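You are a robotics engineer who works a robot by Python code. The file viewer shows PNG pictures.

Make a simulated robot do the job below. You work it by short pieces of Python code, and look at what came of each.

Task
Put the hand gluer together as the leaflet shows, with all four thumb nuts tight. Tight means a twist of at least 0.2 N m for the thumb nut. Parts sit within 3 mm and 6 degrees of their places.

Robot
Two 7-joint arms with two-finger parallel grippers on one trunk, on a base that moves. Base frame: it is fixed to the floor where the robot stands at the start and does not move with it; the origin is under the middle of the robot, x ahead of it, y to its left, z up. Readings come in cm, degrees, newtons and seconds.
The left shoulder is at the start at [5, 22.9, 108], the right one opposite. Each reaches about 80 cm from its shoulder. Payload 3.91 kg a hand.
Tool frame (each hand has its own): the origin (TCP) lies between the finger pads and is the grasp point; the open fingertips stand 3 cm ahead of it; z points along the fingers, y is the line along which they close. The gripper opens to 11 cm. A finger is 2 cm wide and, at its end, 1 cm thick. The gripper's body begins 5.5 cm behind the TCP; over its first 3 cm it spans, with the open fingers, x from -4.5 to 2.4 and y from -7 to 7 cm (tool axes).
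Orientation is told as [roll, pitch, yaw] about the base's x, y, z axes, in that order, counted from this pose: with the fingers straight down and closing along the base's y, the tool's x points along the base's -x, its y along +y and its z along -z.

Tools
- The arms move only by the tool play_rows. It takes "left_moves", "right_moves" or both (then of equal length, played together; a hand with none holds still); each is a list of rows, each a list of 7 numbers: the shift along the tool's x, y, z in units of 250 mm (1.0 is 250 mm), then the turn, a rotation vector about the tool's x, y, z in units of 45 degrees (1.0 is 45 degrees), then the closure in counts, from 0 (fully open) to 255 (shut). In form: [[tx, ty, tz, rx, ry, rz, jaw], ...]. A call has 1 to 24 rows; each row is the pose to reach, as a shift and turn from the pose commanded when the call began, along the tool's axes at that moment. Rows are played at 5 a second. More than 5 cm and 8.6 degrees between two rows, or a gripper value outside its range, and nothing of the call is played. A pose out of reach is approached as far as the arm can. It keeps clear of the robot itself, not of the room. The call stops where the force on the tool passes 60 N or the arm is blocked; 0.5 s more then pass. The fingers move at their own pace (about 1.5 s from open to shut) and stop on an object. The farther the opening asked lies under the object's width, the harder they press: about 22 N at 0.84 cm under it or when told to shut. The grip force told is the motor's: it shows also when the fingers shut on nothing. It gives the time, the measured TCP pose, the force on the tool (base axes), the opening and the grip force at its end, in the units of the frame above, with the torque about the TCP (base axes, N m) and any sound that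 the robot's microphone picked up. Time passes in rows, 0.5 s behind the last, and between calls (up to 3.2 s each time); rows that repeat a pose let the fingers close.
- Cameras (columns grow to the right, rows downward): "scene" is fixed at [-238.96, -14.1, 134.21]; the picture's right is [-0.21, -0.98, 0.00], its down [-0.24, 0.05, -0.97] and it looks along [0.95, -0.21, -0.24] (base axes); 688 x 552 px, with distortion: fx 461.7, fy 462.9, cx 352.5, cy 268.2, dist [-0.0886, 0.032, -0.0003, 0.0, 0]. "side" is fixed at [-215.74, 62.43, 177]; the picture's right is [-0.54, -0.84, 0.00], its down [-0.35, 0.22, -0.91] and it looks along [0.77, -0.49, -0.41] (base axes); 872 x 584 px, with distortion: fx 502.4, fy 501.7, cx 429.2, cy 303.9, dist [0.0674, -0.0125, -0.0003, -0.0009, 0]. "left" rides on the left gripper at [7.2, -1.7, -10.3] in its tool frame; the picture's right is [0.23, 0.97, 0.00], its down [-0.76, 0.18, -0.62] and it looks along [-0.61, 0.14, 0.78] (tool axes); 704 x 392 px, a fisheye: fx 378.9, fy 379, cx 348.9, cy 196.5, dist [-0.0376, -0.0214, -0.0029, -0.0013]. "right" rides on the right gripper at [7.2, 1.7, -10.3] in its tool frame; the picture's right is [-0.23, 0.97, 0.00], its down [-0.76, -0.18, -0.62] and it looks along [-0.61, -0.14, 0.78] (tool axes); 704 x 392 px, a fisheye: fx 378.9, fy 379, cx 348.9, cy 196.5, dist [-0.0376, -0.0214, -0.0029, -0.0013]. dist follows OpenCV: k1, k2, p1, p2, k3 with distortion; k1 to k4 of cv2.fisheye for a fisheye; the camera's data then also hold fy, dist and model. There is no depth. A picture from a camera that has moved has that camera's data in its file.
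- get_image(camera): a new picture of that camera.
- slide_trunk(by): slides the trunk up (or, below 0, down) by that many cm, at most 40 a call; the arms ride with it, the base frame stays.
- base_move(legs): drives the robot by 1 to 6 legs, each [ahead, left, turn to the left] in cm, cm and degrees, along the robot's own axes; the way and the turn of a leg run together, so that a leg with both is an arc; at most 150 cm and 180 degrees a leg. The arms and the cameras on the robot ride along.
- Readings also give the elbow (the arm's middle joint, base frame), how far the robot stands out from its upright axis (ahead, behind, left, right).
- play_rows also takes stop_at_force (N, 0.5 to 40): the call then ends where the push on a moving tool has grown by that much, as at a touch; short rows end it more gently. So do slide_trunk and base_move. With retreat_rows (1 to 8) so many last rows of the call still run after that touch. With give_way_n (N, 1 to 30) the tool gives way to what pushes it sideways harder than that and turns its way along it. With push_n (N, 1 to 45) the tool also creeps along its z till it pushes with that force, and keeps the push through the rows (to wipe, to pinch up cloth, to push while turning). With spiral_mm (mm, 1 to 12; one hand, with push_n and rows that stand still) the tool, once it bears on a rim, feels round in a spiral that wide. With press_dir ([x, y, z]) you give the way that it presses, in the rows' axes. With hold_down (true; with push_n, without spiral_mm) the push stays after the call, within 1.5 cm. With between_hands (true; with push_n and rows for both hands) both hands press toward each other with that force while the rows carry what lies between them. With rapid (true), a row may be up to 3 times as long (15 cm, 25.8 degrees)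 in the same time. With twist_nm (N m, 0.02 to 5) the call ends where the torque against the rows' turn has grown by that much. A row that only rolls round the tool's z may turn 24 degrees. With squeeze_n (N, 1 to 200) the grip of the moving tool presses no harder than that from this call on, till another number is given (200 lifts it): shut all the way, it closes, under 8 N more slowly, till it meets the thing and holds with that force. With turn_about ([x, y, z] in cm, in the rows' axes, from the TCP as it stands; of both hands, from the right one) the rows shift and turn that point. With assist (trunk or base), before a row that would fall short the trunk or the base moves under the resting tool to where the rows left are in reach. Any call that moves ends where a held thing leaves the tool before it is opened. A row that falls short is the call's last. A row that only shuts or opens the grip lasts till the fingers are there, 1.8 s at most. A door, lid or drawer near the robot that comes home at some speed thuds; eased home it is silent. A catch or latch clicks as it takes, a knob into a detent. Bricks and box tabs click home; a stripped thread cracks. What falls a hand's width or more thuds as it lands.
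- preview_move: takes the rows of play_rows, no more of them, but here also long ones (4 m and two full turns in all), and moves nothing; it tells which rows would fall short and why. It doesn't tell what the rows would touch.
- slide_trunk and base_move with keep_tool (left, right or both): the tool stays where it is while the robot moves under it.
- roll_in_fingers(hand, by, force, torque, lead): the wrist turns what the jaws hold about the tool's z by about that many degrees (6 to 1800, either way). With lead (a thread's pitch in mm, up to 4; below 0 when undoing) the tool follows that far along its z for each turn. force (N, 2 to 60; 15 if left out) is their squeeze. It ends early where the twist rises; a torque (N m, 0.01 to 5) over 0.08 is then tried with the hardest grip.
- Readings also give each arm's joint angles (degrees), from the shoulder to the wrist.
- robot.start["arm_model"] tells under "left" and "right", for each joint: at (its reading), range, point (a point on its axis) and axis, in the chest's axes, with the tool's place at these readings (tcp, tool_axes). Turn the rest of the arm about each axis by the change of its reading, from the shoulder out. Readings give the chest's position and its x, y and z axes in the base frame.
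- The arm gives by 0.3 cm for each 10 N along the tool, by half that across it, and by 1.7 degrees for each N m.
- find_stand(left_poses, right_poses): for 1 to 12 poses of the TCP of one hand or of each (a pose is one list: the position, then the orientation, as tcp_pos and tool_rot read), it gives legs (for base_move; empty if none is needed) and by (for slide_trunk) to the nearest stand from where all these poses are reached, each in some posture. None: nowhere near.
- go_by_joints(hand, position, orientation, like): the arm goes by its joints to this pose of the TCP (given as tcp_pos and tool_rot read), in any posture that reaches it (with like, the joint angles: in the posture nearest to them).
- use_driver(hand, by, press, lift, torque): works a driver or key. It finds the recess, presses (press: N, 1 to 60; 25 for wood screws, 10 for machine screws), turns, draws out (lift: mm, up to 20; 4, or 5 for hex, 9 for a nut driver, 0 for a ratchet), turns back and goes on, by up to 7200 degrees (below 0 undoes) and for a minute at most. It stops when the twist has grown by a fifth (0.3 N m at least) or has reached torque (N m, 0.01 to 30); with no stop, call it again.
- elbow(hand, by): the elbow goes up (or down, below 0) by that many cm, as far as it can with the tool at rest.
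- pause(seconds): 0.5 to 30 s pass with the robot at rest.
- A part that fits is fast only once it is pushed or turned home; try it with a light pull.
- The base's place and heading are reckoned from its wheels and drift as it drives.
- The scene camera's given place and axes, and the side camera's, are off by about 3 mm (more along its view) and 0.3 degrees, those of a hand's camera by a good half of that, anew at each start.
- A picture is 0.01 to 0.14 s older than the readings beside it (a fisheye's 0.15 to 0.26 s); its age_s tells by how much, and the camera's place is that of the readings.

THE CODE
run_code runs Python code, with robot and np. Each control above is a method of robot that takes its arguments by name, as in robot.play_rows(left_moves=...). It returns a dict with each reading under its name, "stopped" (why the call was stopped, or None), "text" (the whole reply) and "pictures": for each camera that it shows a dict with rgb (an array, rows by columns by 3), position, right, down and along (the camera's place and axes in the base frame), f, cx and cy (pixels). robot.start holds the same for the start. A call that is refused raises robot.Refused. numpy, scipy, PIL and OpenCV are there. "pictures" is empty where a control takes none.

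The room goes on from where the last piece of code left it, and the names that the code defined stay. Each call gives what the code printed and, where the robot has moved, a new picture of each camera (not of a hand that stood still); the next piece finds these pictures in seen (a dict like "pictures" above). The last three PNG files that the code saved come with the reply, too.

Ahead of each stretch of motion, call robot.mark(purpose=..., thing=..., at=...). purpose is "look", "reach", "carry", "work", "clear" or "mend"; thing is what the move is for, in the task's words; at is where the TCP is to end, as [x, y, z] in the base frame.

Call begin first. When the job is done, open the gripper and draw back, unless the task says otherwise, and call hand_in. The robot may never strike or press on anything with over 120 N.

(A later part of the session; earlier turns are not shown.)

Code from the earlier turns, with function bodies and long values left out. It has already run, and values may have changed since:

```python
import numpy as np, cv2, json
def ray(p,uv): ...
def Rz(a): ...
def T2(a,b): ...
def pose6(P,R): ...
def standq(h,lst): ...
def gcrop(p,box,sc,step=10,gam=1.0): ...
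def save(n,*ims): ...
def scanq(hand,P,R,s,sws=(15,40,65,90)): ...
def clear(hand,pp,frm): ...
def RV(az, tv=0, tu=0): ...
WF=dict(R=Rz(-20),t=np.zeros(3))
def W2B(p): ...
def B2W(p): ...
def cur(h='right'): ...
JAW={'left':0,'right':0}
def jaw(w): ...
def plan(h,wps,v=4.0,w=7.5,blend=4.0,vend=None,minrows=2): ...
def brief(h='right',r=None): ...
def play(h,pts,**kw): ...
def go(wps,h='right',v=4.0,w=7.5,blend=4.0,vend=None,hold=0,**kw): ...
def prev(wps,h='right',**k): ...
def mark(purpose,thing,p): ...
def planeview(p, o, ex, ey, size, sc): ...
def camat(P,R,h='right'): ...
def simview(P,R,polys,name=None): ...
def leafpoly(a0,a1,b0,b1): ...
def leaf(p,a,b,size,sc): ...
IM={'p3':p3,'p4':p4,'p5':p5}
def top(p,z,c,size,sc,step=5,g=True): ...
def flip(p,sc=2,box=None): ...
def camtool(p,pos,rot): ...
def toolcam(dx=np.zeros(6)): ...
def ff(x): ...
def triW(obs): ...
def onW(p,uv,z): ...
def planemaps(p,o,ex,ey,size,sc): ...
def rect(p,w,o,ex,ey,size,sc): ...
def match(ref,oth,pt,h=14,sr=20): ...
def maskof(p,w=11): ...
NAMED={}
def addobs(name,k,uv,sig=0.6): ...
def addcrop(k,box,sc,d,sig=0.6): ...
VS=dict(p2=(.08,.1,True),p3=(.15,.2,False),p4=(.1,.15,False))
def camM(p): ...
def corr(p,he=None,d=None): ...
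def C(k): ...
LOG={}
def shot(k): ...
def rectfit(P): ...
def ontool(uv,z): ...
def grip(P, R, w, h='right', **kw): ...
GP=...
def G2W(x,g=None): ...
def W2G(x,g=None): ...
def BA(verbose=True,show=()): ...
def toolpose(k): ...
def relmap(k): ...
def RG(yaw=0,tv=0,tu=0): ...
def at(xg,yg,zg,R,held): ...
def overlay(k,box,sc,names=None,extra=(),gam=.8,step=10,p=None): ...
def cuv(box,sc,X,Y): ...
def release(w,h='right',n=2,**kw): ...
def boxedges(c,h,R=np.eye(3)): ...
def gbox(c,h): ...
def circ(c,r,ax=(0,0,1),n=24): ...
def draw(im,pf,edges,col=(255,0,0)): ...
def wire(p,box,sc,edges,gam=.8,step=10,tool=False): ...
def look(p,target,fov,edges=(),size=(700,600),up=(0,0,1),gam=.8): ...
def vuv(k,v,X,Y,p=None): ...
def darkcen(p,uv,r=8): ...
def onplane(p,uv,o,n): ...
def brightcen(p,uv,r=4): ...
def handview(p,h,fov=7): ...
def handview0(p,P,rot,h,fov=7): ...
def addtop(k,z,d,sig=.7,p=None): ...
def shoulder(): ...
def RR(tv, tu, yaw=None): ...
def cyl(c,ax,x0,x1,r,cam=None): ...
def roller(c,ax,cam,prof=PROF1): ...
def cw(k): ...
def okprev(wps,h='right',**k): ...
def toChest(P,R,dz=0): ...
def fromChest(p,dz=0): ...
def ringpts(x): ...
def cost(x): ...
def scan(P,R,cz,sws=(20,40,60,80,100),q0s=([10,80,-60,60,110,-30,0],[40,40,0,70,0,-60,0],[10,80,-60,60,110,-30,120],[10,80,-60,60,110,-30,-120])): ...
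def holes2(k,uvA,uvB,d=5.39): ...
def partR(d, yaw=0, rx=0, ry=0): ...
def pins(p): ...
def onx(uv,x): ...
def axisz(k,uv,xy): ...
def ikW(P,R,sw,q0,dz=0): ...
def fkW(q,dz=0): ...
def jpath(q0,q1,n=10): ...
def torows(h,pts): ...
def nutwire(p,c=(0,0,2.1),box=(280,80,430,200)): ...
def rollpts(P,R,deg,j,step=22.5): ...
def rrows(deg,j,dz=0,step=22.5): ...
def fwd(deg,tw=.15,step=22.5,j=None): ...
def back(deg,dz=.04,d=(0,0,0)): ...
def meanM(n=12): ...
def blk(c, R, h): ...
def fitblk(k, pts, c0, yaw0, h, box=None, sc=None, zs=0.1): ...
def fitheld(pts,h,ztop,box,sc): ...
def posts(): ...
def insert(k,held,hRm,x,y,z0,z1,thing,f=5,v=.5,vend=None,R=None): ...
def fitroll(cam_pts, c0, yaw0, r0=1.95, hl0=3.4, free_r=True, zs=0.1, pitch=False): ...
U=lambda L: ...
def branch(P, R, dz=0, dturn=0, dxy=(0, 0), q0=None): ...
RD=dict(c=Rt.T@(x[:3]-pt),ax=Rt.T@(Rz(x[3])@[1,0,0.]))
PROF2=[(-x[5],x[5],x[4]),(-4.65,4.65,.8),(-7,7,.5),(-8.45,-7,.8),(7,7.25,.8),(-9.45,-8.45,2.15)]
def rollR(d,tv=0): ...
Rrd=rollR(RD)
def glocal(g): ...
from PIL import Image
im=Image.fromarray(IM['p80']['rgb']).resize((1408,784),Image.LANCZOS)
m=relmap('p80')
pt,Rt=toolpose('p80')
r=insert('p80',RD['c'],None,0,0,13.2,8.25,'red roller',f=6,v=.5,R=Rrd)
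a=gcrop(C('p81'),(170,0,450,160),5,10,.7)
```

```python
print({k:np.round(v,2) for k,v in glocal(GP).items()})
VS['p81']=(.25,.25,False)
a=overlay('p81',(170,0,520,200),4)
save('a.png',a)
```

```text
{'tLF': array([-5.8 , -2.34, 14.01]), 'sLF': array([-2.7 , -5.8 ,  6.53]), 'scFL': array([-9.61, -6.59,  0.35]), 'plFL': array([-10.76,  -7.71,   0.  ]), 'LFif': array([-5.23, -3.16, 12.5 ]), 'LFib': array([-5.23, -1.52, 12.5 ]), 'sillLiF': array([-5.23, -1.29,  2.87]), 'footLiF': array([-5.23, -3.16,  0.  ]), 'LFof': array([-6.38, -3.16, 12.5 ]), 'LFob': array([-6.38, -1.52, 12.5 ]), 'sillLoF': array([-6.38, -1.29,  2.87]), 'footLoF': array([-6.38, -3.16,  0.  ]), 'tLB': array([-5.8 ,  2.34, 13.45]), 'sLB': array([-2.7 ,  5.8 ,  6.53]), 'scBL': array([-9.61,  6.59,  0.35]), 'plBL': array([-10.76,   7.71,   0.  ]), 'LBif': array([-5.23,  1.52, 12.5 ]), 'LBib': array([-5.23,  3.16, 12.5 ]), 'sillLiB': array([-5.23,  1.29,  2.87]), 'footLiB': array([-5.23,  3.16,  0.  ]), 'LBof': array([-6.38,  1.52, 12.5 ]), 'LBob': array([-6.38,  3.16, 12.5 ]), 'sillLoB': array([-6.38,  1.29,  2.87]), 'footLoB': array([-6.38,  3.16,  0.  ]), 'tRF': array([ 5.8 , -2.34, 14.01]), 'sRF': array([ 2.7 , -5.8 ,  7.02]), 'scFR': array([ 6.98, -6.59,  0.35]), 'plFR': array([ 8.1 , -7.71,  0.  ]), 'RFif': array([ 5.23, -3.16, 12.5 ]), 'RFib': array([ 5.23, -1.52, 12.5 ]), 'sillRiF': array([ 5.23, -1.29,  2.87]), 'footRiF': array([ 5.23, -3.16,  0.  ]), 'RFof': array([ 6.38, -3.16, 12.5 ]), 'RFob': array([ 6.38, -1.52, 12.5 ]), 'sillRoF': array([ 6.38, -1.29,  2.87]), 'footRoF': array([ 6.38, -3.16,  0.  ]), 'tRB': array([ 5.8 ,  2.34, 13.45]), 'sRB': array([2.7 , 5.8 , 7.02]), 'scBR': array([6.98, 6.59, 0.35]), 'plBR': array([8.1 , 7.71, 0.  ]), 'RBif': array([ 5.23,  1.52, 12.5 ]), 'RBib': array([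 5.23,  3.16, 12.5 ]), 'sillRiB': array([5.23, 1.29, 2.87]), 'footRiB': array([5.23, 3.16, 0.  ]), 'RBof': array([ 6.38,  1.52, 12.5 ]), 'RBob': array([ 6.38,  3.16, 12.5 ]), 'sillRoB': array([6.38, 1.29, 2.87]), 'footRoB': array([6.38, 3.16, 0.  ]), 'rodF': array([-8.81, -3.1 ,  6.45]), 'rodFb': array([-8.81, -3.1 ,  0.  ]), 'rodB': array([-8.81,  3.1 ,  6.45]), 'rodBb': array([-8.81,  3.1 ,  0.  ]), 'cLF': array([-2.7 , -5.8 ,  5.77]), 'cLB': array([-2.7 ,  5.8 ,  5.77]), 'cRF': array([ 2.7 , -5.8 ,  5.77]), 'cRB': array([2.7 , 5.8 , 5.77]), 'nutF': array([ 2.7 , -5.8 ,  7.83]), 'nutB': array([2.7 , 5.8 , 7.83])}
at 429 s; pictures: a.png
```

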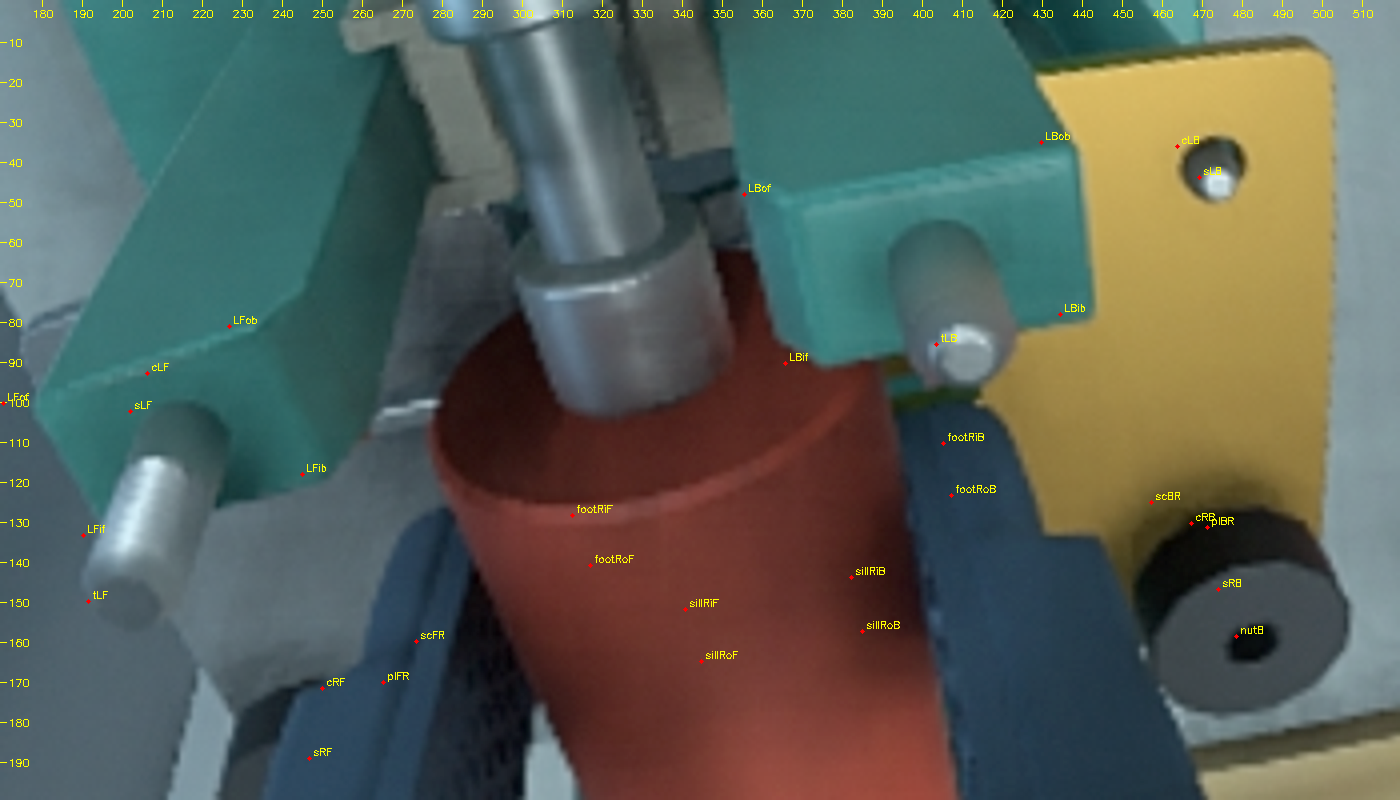

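```python
addcrop('p81',(170,0),5,dict(LFof=(48,495),LFob=(318,411),LFib=(413,597),tLF=(160,757),LBof=(1003,255),LBob=(1344,188),LBib=(1367,395),LBif=(1025,457),tLB=(1205,445)))
addcrop('p81',(170,0),4,dict(sLB=(1219,186),nutB=(1254,643)))
HE,DV,XP=BA(False,())
print(DV['p81'])
pt,Rt=toolpose('p81');print(W2G(pt+Rt@RD['c']),Rz(-GP['yaw'])@Rt@RD['ax'])
p=C('p81');cc=B2W(p['position'])
ed=roller(pt+Rt@RD['c'],Rt@RD['ax'],cc,PROF2)
ed+=gbox([-5.8,0,8.37],[1.05,1.2,0])+gbox([-5.8,0,8.37],[1.05,.55,0])
a=wire(p,(220,0,420,140),7,ed)
save('a.png',a)
```

```text
[-0.12 -0.12  0.03 -0.12  0.2  -0.02]
[-0.01  0.    9.18] [ 1.  0. -0.]
at 429 s; pictures: a.png
```

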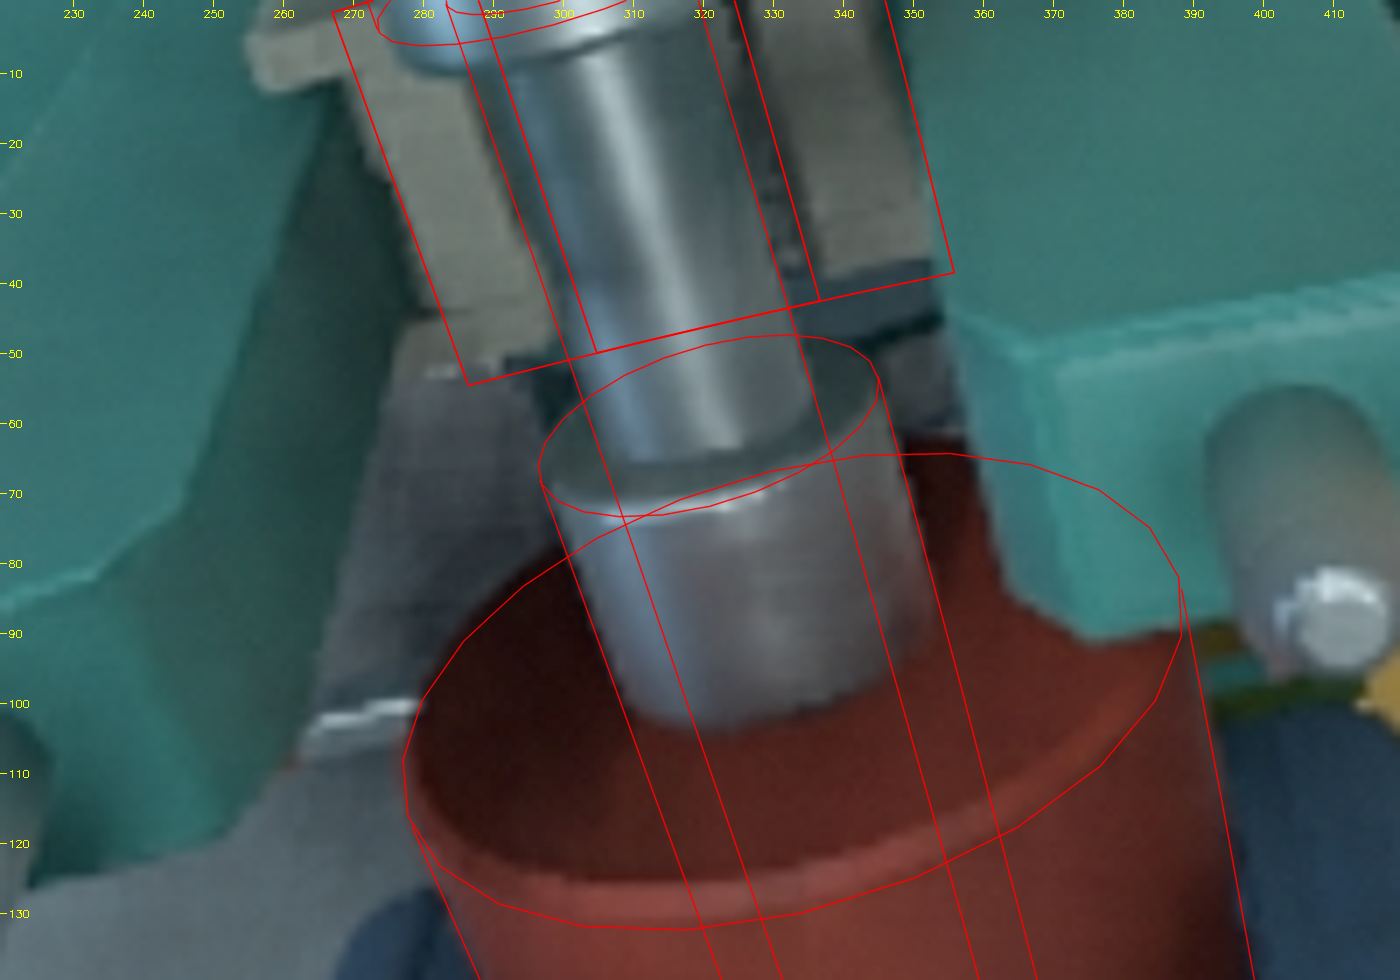

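```python
for k in list(LOG)[-16:]:
    print(k,np.round(B2W(LOG[k]['pos']),1),LOG[k]['rot'],LOG[k]['w'],k in DV)
```

```text
p66 [30.2 75.  85.1] [0.1, 0.0, 97.9] 3.55 False
p67 [30.  74.8 81.9] [0.0, 0.1, 97.3] 1.9 False
p68 [51.6 70.2 95.3] [0.1, -0.4, 68.9] 1.9 True
p69 [51.6 70.3 86.5] [0.2, -0.4, 69.4] 1.9 False
p70 [38.  65.1 84.6] [0.1, 0.3, 152.5] 3.35 False
p71 [37.9 65.1 82.1] [0.3, -0.3, 152.1] 1.95 False
p72 [63.1 70.1 95.4] [-0.2, -0.1, 69.0] 1.95 True
p73 [63.1 70.3 86.7] [-0.1, -0.6, 69.3] 1.95 False
p74 [ 70.6  97.  103.4] [27.3, -9.5, -25.6] 5.33 False
p75 [82.4 96.9 86. ] [27.3, -9.5, -25.7] 5.33 False
p76 [82.2 97.1 86. ] [27.0, -9.6, -25.2] 5.33 False
p77 [ 82.2 102.9  82.7] [27.4, -9.9, -25.3] 5.09 False
p78 [ 82.5 103.8  81.5] [27.4, -9.9, -25.3] 3.94 False
p79 [ 75.1  98.3 100.5] [27.4, -9.9, -25.4] 3.94 False
p80 [56.3 70.3 92.3] [0.2, -10.9, -21.2] 3.94 True
p81 [56.3 70.3 88. ] [-0.1, -10.9, -20.8] 3.94 True
at 429 s; pictures: none, as the robot has not moved
```

```python
ims=[]
for k,x in (('p72',-5.8),('p73',5.8),('p73',-5.8),('p79',5.8)):
    ed=gbox([x,0,8.37],[1.0,1.2,0])+gbox([np.sign(x)*5.8,2.34,12.5],[.58,.82,0])+gbox([np.sign(x)*5.8,-2.34,12.5],[.58,.82,0])
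    try:
        im,_=look(C(k),G2W([x,0,9.5]),32 if k!='p79' else 14,ed,(480,480));ims.append(im)
    except Exception as e: print(k,e)
save('a.png',*ims[:2]);save('b.png',*ims[2:])
```

```text
at 429 s; pictures: a.png, b.png
```

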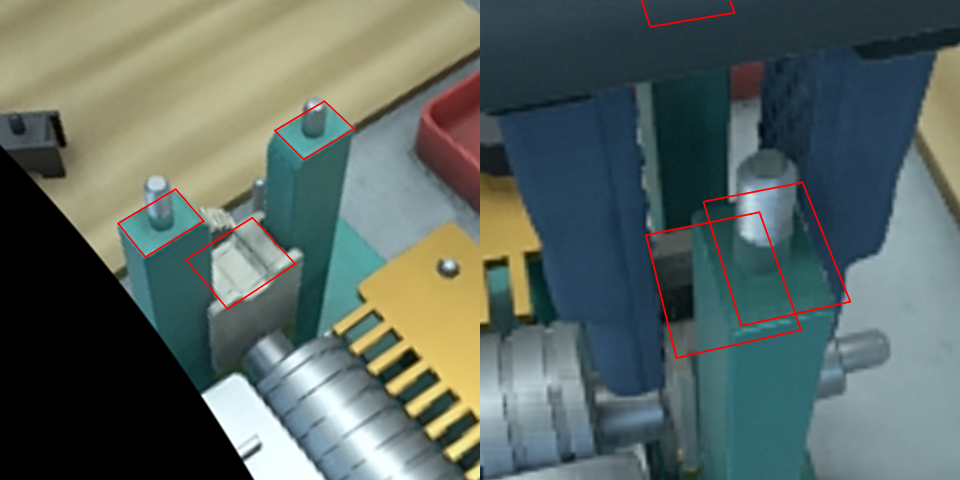

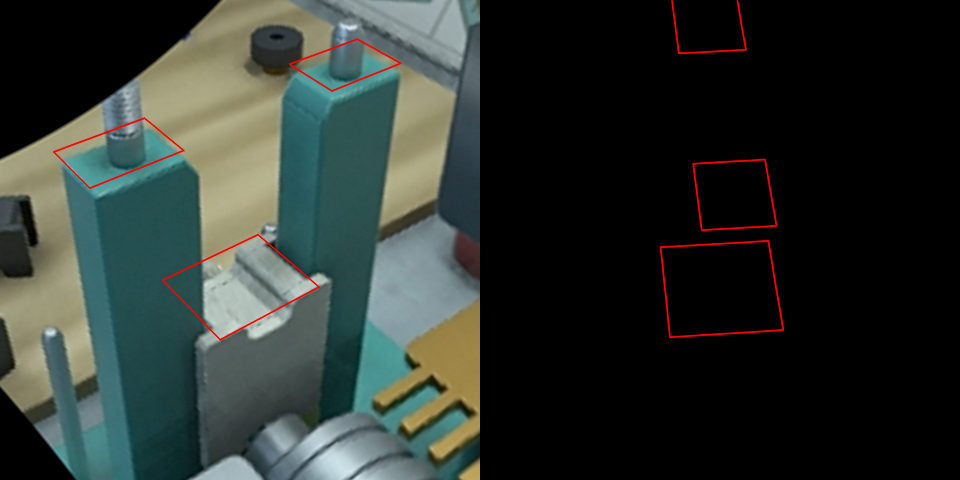

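```python
p,R=cur()
dn=R.T@np.array([0,0,-1.])
ex=Rz(GP['yaw'])@np.array([1,0,0.])
pts=[(p+ex*s,R,JAW['right']) for s in (-.03,-.06,-.09,-.09,-.09,-.09,-.09)]
mark('carry','red roller',p+[-.09,0,-.85])
r=play('right',pts,push_n=3,press_dir=[float(x) for x in dn])
print(r['text'][-600:])
```

```text
t 430.5 stop None | p [56.25 70.28 87.97] rpy [  0.  -11.  -90.9] F [2.2 0.7 0. ] M [ 0.07 -0.02  0.  ] w 3.94 g 19.4
   q [-34.8, 110.3, -26.3, 112.8, 74.2, -36.8, 163.5] elbow [ 63.9  63.7 134.1] chest z 126.51
   >> right_mean force: [2.81, 0.36, 0.71]
   >> right joints allow a turn about the tool's z of: [10.0, -360.0]
.97]
right_tool_rot: [0.0, -11.0, -20.9]
right_force: [2.3, -0.1, 0.0]
right_mean force: [2.81, 0.36, 0.71]
right_moment: [0.06, -0.04, 0.0]
right_width: 3.94
right_grip_force: 19.4
right_joint angles: [-34.8, 110.3, -26.3, 112.8, 74.2, -36.8, 163.5]
right_elbow: [81.82, 38.03, 134.08]
right joints allow a turn about the tool's z of: [10.0, -360.0]
trunk travel left (down, up): [-48.5, 1.8]
robot x, y, heading: [35.24, 11.52, 106.5]
stands out: [31.9, 29.5, 57.1, 58.7]
chest position: [35.03, 11.29, 126.51]
chest axes: [[-0.2852, 0.9585, 0.0], [-0.9585, -0.2852, 0.0002], [0.0002, 0.0001, 1.0]]
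at 431 s; pictures: scene, side
```

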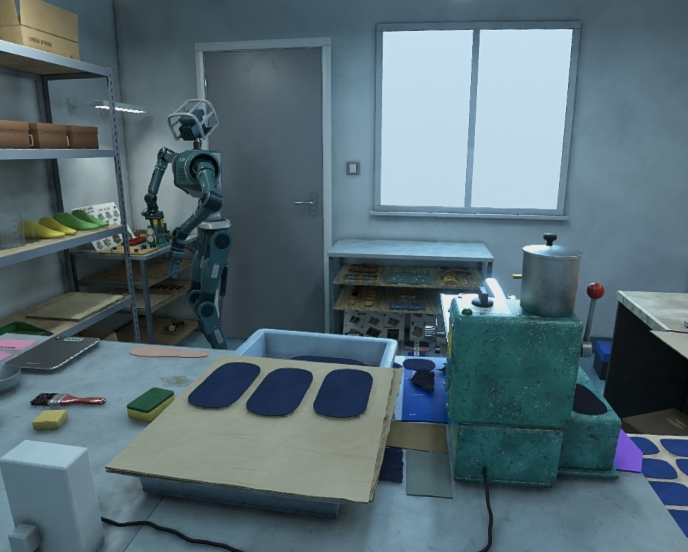

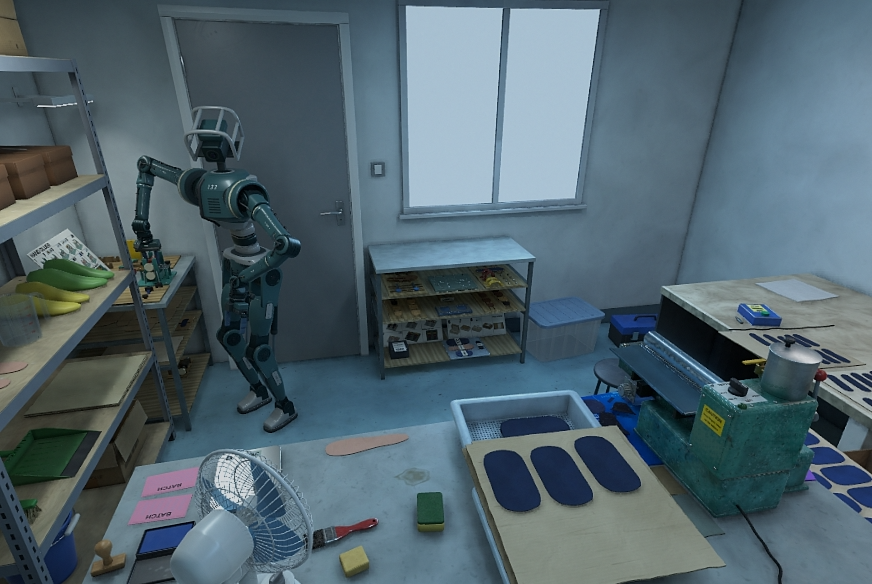

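```python
shot('p82')
a=gcrop(C('p81'),(245,0,365,80),6,10,.7);b=gcrop(C('p82'),(245,0,365,80),6,10,.7)
save('a.png',a,b)
a=gcrop(C('p82'),(245,0,365,80),12,10,.7);save('b.png',a)
```

```text
p82 cam in tool [  7.21   1.93 -10.37] rot [ 0.04 -0.08  0.08]
at 431 s; pictures: a.png, b.png
```

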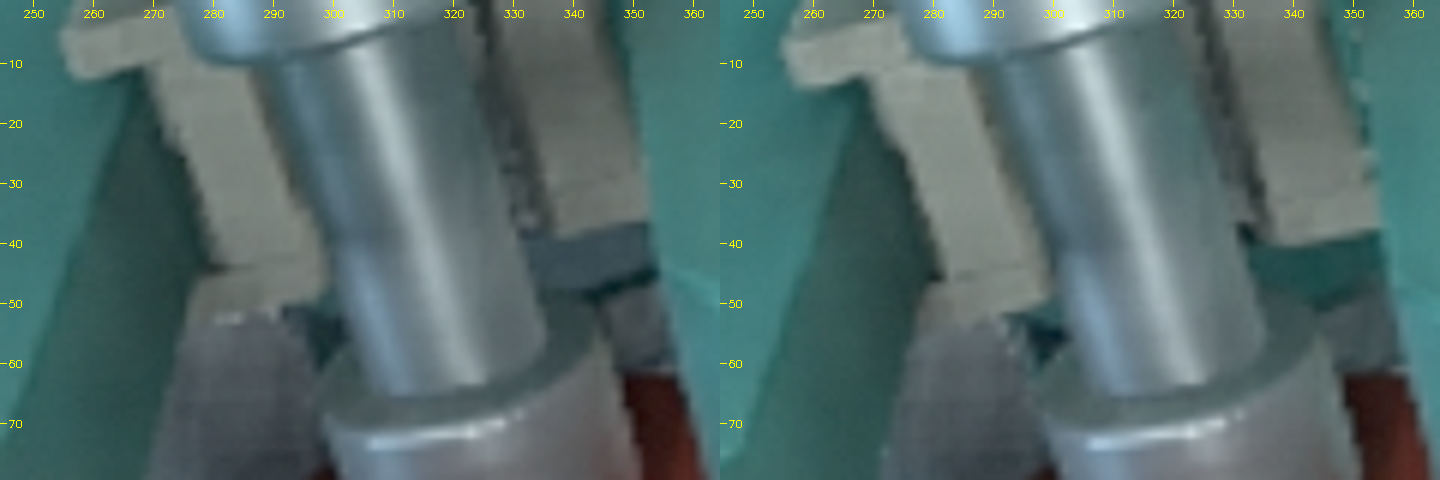

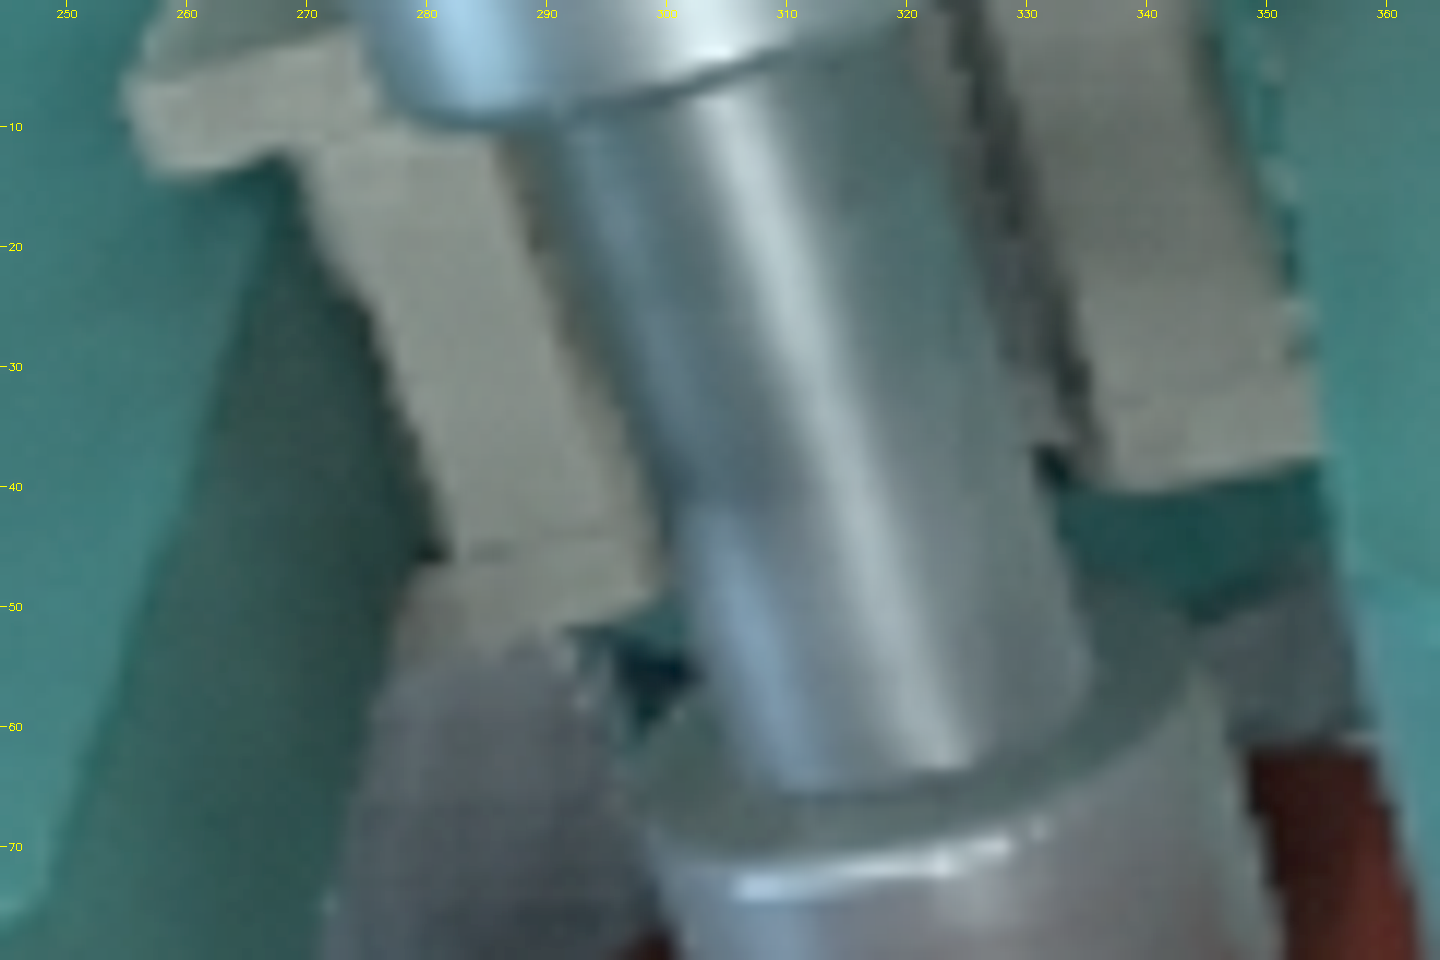

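```python
VS['p82']=(.25,.25,False)
# same landmarks, shifted by the picture-to-picture flow
g1=cv2.cvtColor(IM['p81']['rgb'],cv2.COLOR_RGB2GRAY);g2=cv2.cvtColor(IM['p82']['rgb'],cv2.COLOR_RGB2GRAY)
d=dict(LFof=(48,495),LFob=(318,411),LFib=(413,597),tLF=(160,757),LBof=(1003,255),LBob=(1344,188),LBib=(1367,395),LBif=(1025,457),tLB=(1205,445))
P={n:(170+X/5-.5,Y/5-.5) for n,(X,Y) in d.items()};P['sLB']=(170+1219/4-.5,186/4-.5);P['nutB']=(170+1254/4-.5,643/4-.5)
a=np.float32(list(P.values()));b,st,_=cv2.calcOpticalFlowPyrLK(g1,g2,a,None,winSize=(15,15),maxLevel=1)
print(np.round(b-a,1).tolist())
for n,uv in zip(P,b): addobs(n,'p82',tuple(map(float,uv)),.6)
HE,DV,XP=BA(False,());p=C('p82');pt,Rt=toolpose('p82');c=pt+Rt@RD['c'];ax=Rt@RD['ax'];print('axis',W2G(c))
cc=B2W(p['position'])
def oncyl(p,uv,c,ax,r):
    cc=B2W(p['position']);d=WF['R'].T@ray(p,uv);o=cc-c;o=o-ax*(o@ax);e=d-ax*(d@ax)
    A=e@e;B=2*o@e;Cc=o@o-r*r;D=B*B-4*A*Cc
    return cc+d*(-B-np.sqrt(max(D,0)))/(2*A)
for uv in ((280,9.7),(286,10.3),(300,7.3),(310,3.3)): print('outer rim',np.round(W2G(oncyl(p,uv,c,ax,.8)),2))
for uv in ((300,69.5),(308,71.5),(320,70),(335,65)): print('inner rim',np.round(W2G(oncyl(p,uv,c,ax,.8)),2))
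for uv in ((305,64.5),(315,65.5),(325,63.5)): print('journal end',np.round(W2G(oncyl(p,uv,c,ax,.5)),2))
for uv in ((256,6.5),(274,2.5),(259,14.5),(268,12),(283,45.5),(296,43.7),(292,51.7),(300,49),(338,40.3),(354,37.3),(286,12),(298,43),(335,33),(327,3),(345,3)): print('spacer',uv,np.round(W2G(onplane(p,uv,G2W([0,0,8.37]),np.array([0,0,1.]))),2))
```

```text
[[8.600000381469727, 20.399999618530273], [4.300000190734863, 2.200000047683716], [4.099999904632568, -0.8999999761581421], [3.0, 3.700000047683716], [-1.399999976158142, 2.700000047683716], [1.899999976158142, 3.200000047683716], [1.7000000476837158, 2.5], [1.7000000476837158, 3.4000000953674316], [2.299999952316284, 3.4000000953674316], [0.4000000059604645, 1.5], [0.4000000059604645, 1.0]]
axis [-0.11 -0.04  9.17]
outer rim [-6.98 -0.61  9.73]
outer rim [-6.96 -0.42  9.87]
outer rim [-6.97 -0.01  9.97]
outer rim [-6.99  0.28  9.91]
inner rim [-4.85 -0.65  9.68]
inner rim [-4.83 -0.39  9.89]
inner rim [-4.83 -0.02  9.97]
inner rim [-4.8   0.44  9.82]
journal end [-4.77 -0.54  9.28]
journal end [-4.85 -0.18  9.65]
journal end [-4.83  0.14  9.64]
spacer (256, 6.5) [-6.9  -1.61  8.37]
spacer (274, 2.5) [-6.84 -1.01  8.37]
spacer (259, 14.5) [-6.59 -1.61  8.37]
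spacer (268, 12) [-6.58 -1.3   8.37]
spacer (283, 45.5) [-5.23 -1.22  8.37]
spacer (296, 43.7) [-5.17 -0.78  8.37]
spacer (292, 51.7) [-4.91 -1.    8.37]
spacer (300, 49) [-4.93 -0.71  8.37]
spacer (338, 40.3) [-4.92  0.59  8.37]
spacer (354, 37.3) [-4.9   1.13  8.37]
spacer (286, 12) [-6.4  -0.75  8.37]
spacer (298, 43) [-5.18 -0.71  8.37]
spacer (335, 33) [-5.21  0.56  8.37]
spacer (327, 3) [-6.34  0.58  8.37]
spacer (345, 3) [-6.2   1.13  8.37]
at 431 s; pictures: none, as the robot has not moved
```

```python
del NAMED['LFof']['p82']
p,R=cur();J=JAW['right']
pts=[(p+ex*s+[0,0,z],R,J) for s,z in ((-.02,.2),(-.07,.22),(-.07,.1),(-.07,-.05),(-.07,-.2),(-.07,-.35),(-.07,-.5),(-.07,-.65),(-.07,-.8),(-.07,-.9),(-.07,-.9))]
mark('carry','red roller',p+[-.1,0,-.85])
r=play('right',pts,stop_at_force=4.5)
shot('p83')
a=gcrop(C('p83'),(220,0,420,140),7,10,.7);save('a.png',a)
```

```text
t 432.8 stop stopped in row 9 (right hand): the force on the tool changed by as much as was asked; the commanded pose now lies on the row's line, as far along as the tool got | p [56.13 70.51 87.48] rpy [ -0.2 -10.9 -90.8] F [ 0.8 -0.  -2.8] M [ 0.03 -0.02 -0.01] w 3.94 g 19.6
   q [-35.6, 109.0, -25.0, 112.3, 73.6, -37.7, 163.3] elbow [ 64.1  63.5 133.1] chest z 126.5
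   >> right joints allow a turn about the tool's z of: [10.0, -360.0]
   >> stopped in row 9 (right hand): the force on the tool changed by as much as was asked; the commanded pose now lies on the row's line, as far along as the tool got
p83 cam in tool [  7.1    1.71 -10.51] rot [0.01 0.04 0.14]
at 433 s; pictures: scene, right, side, a.png
```

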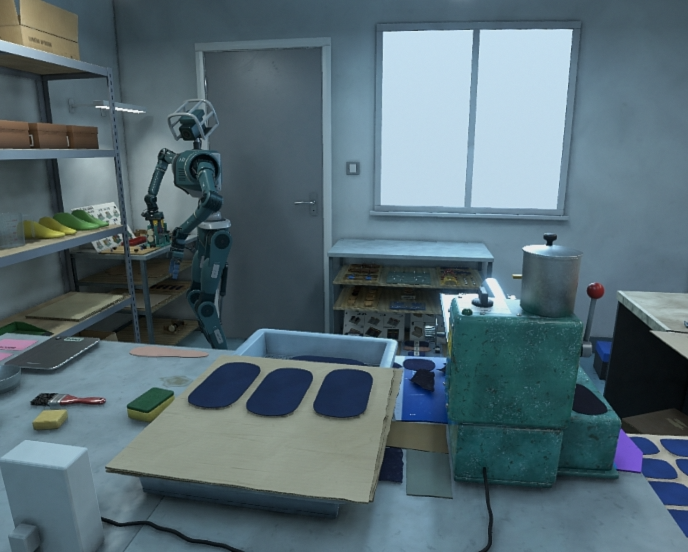

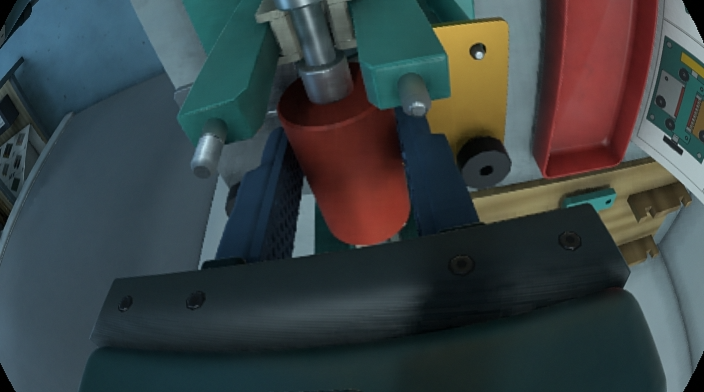

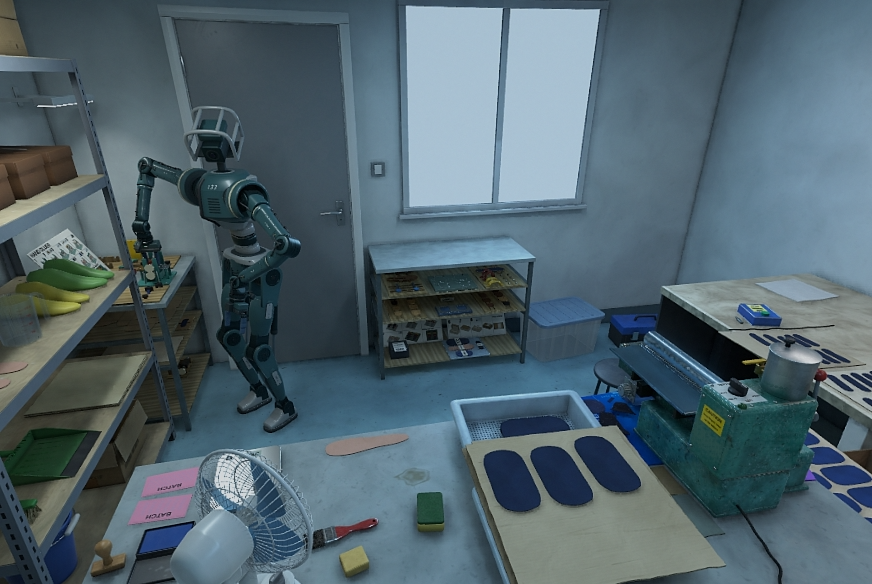

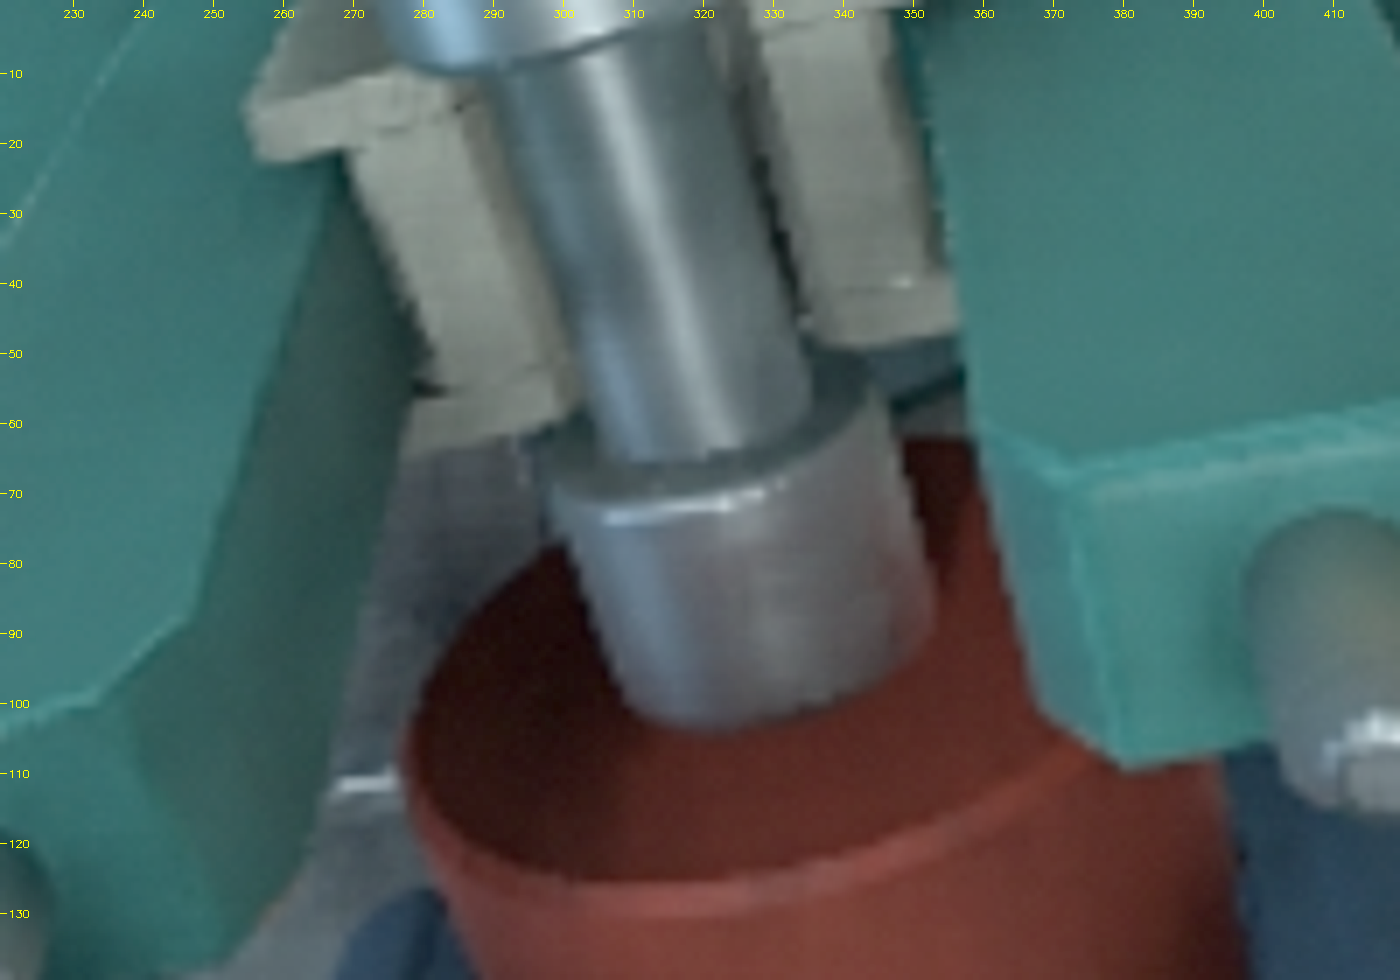

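```python
p,R=cur();dn=R.T@np.array([0,0,-1.])
mark('carry','red roller',p+[0,0,-.15])
r=play('right',[(p,R,JAW['right'])]*5,push_n=4,press_dir=[float(x) for x in dn])
shot('p84')
a=gcrop(C('p84'),(220,0,420,140),7,10,.7);save('a.png',a)
```

```text
t 434.0 stop None | p [56.13 70.52 87.47] rpy [ -0.1 -10.9 -90.9] F [ 0.1 -1.   0.7] M [ 0.01 -0.01  0.02] w 3.94 g 19.6
   q [-35.6, 108.9, -24.9, 112.2, 73.6, -37.9, 163.3] elbow [ 64.1  63.2 132.9] chest z 126.51
   >> right_mean force: [-0.12, -0.23, 1.44]
   >> right joints allow a turn about the tool's z of: [10.0, -360.0]
p84 cam in tool [  7.1    1.71 -10.49] rot [ 0.08 -0.03  0.06]
at 434 s; pictures: scene, side, a.png
```

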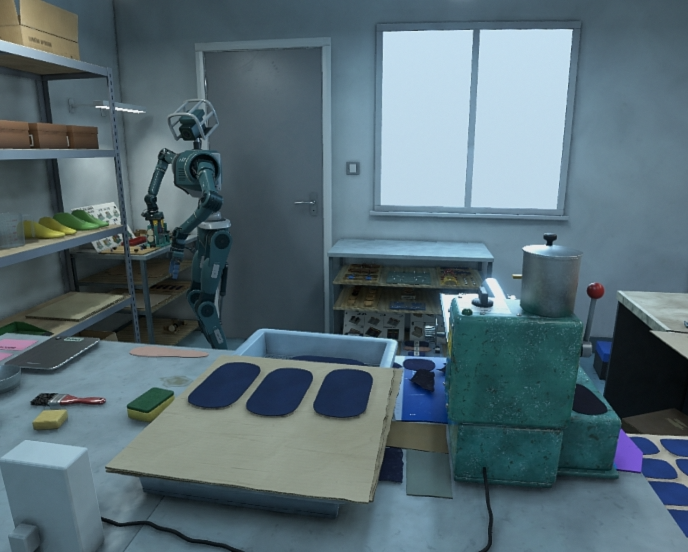

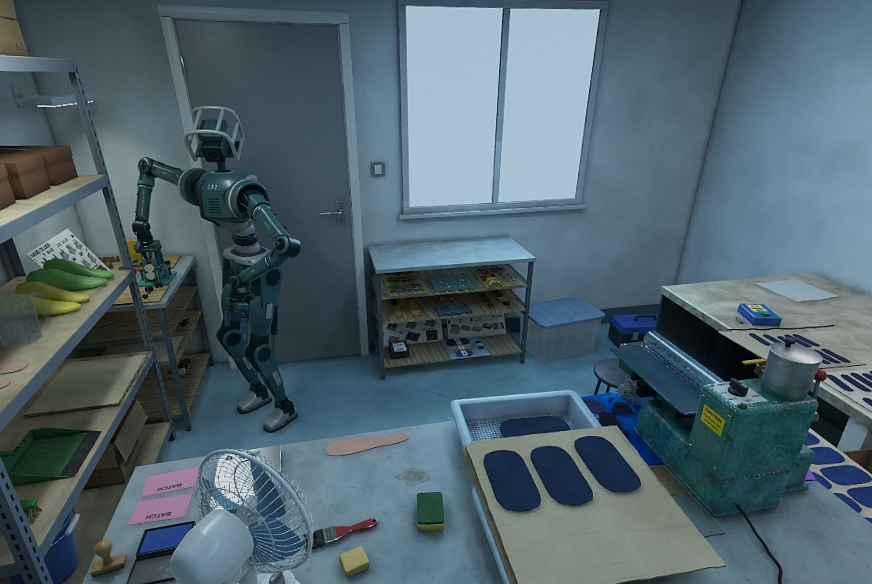

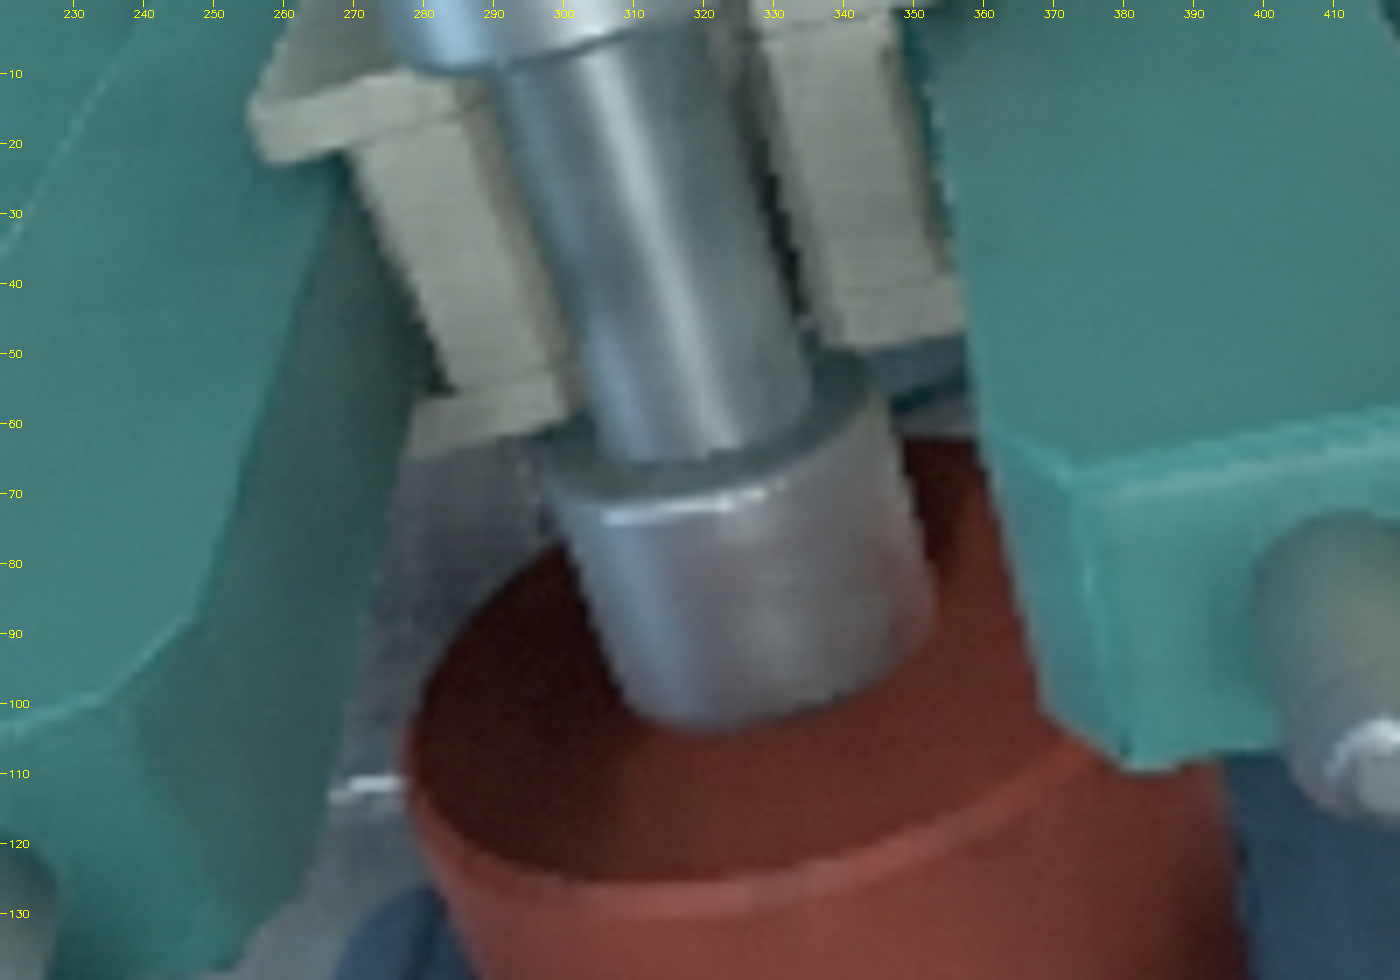

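```python
a=gcrop(C('p84'),(170,0,520,200),4,10,.8);save('a.png',a)
```

```text
at 434 s; pictures: a.png
```

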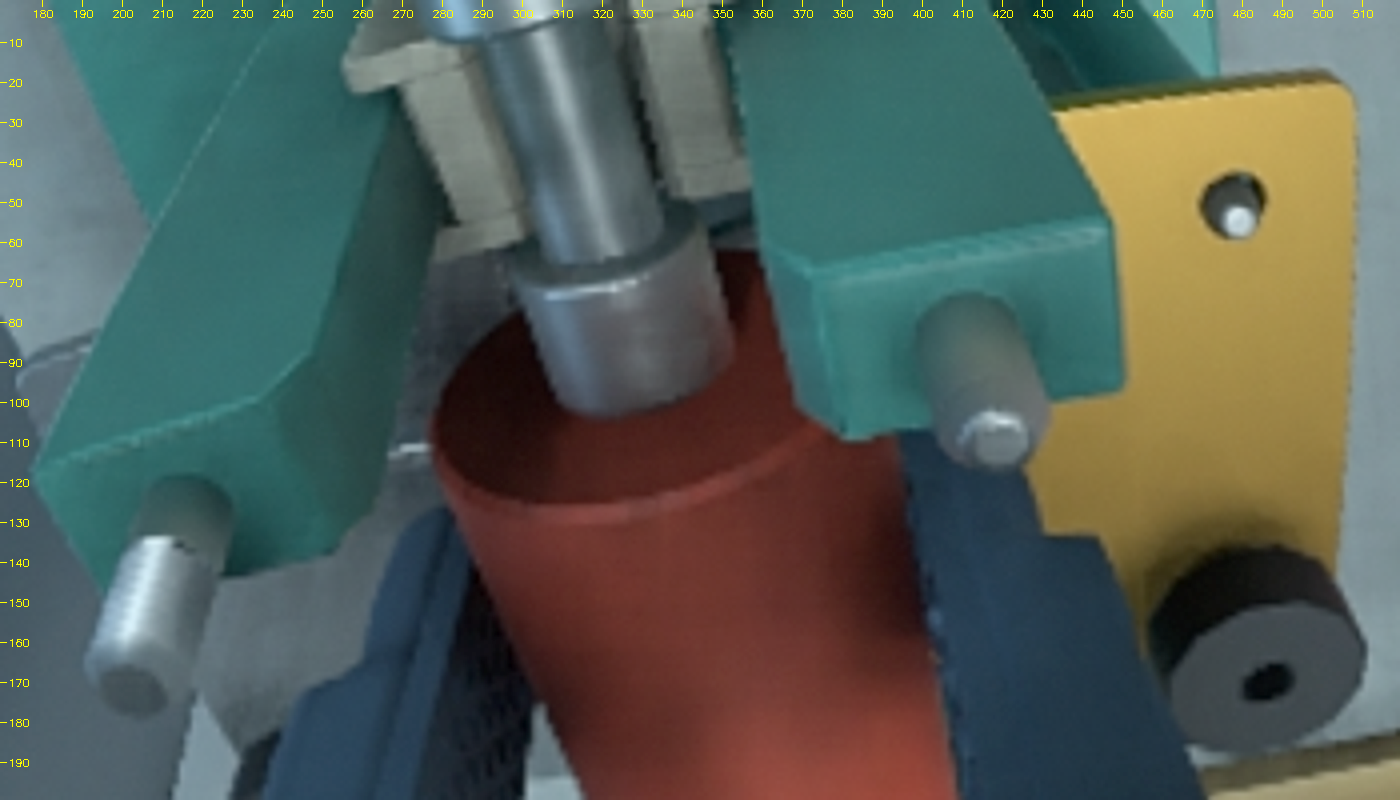

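```python
VS['p84']=(.25,.25,False)
addcrop('p84',(170,0),4,dict(LFof=(32,473),LFob=(262,396),LFib=(335,553),tLF=(133,690),LBof=(814,273),LBob=(1112,215),LBib=(1126,391),LBif=(841,440),tLB=(997,440),sLB=(1238,222),nutB=(1269,683)))
HE,DV,XP=BA(False,());p=C('p84');pt,Rt=toolpose('p84');c=pt+Rt@RD['c'];ax=Rt@RD['ax'];print('axis',W2G(c),DV['p84'],DV['p81'])
for uv in ((280,9.7),(286,10.3),(300,7.3),(310,3.3)): print('outer rim',np.round(W2G(oncyl(p,uv,c,ax,.8)),2))
for uv in ((300,69.5),(308,71.5),(320,70),(335,65)): print('inner rim',np.round(W2G(oncyl(p,uv,c,ax,.8)),2))
for uv in ((256,14.5),(276,9.7),(259,22.5),(268,20.5),(283,55.5),(296,53.5),(292,61.5),(300,59.5),(340,48.7),(356,47)): print('spacer',uv,np.round(W2G(onplane(p,uv,G2W([0,0,8.37]),np.array([0,0,1.]))),2))
p0,R0_=cur()
wp=[(p0+[0,0,7.5],R0_,None),([47,66.5,95],RV(-30),jaw(3.6)),([42.55,66.2,85.0],RV(16.5),jaw(3.4))]
okprev(wp)
```

```text
axis [-0.18 -0.04  8.64] [-0.24 -0.18 -0.12 -0.04  0.06  0.  ] [-0.12 -0.12  0.03 -0.12  0.17 -0.02]
outer rim [-7.05 -0.63  9.2 ]
outer rim [-7.02 -0.45  9.34]
outer rim [-7.03 -0.03  9.44]
outer rim [-7.06  0.25  9.38]
inner rim [-4.91 -0.67  9.14]
inner rim [-4.89 -0.41  9.35]
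inner rim [-4.89 -0.04  9.44]
inner rim [-4.86  0.42  9.29]
spacer (256, 14.5) [-6.85 -1.57  8.37]
spacer (276, 9.7) [-6.81 -0.93  8.37]
spacer (259, 22.5) [-6.55 -1.58  8.37]
spacer (268, 20.5) [-6.53 -1.29  8.37]
spacer (283, 55.5) [-5.17 -1.23  8.37]
spacer (296, 53.5) [-5.12 -0.8   8.37]
spacer (292, 61.5) [-4.87 -1.01  8.37]
spacer (300, 59.5) [-4.87 -0.74  8.37]
spacer (340, 48.7) [-4.92  0.61  8.37]
spacer (356, 47) [-4.86  1.12  8.37]
19 rows: right hand would fall short: row 19 (row 19: joint 1 at its end (1 is at the shoulder); short by 0.3 cm and 1.0 degrees; another posture of the arm reaches the last pose; with assist the robot looks for a place from which the rows are in reach)
at 434 s; pictures: scene, side
```

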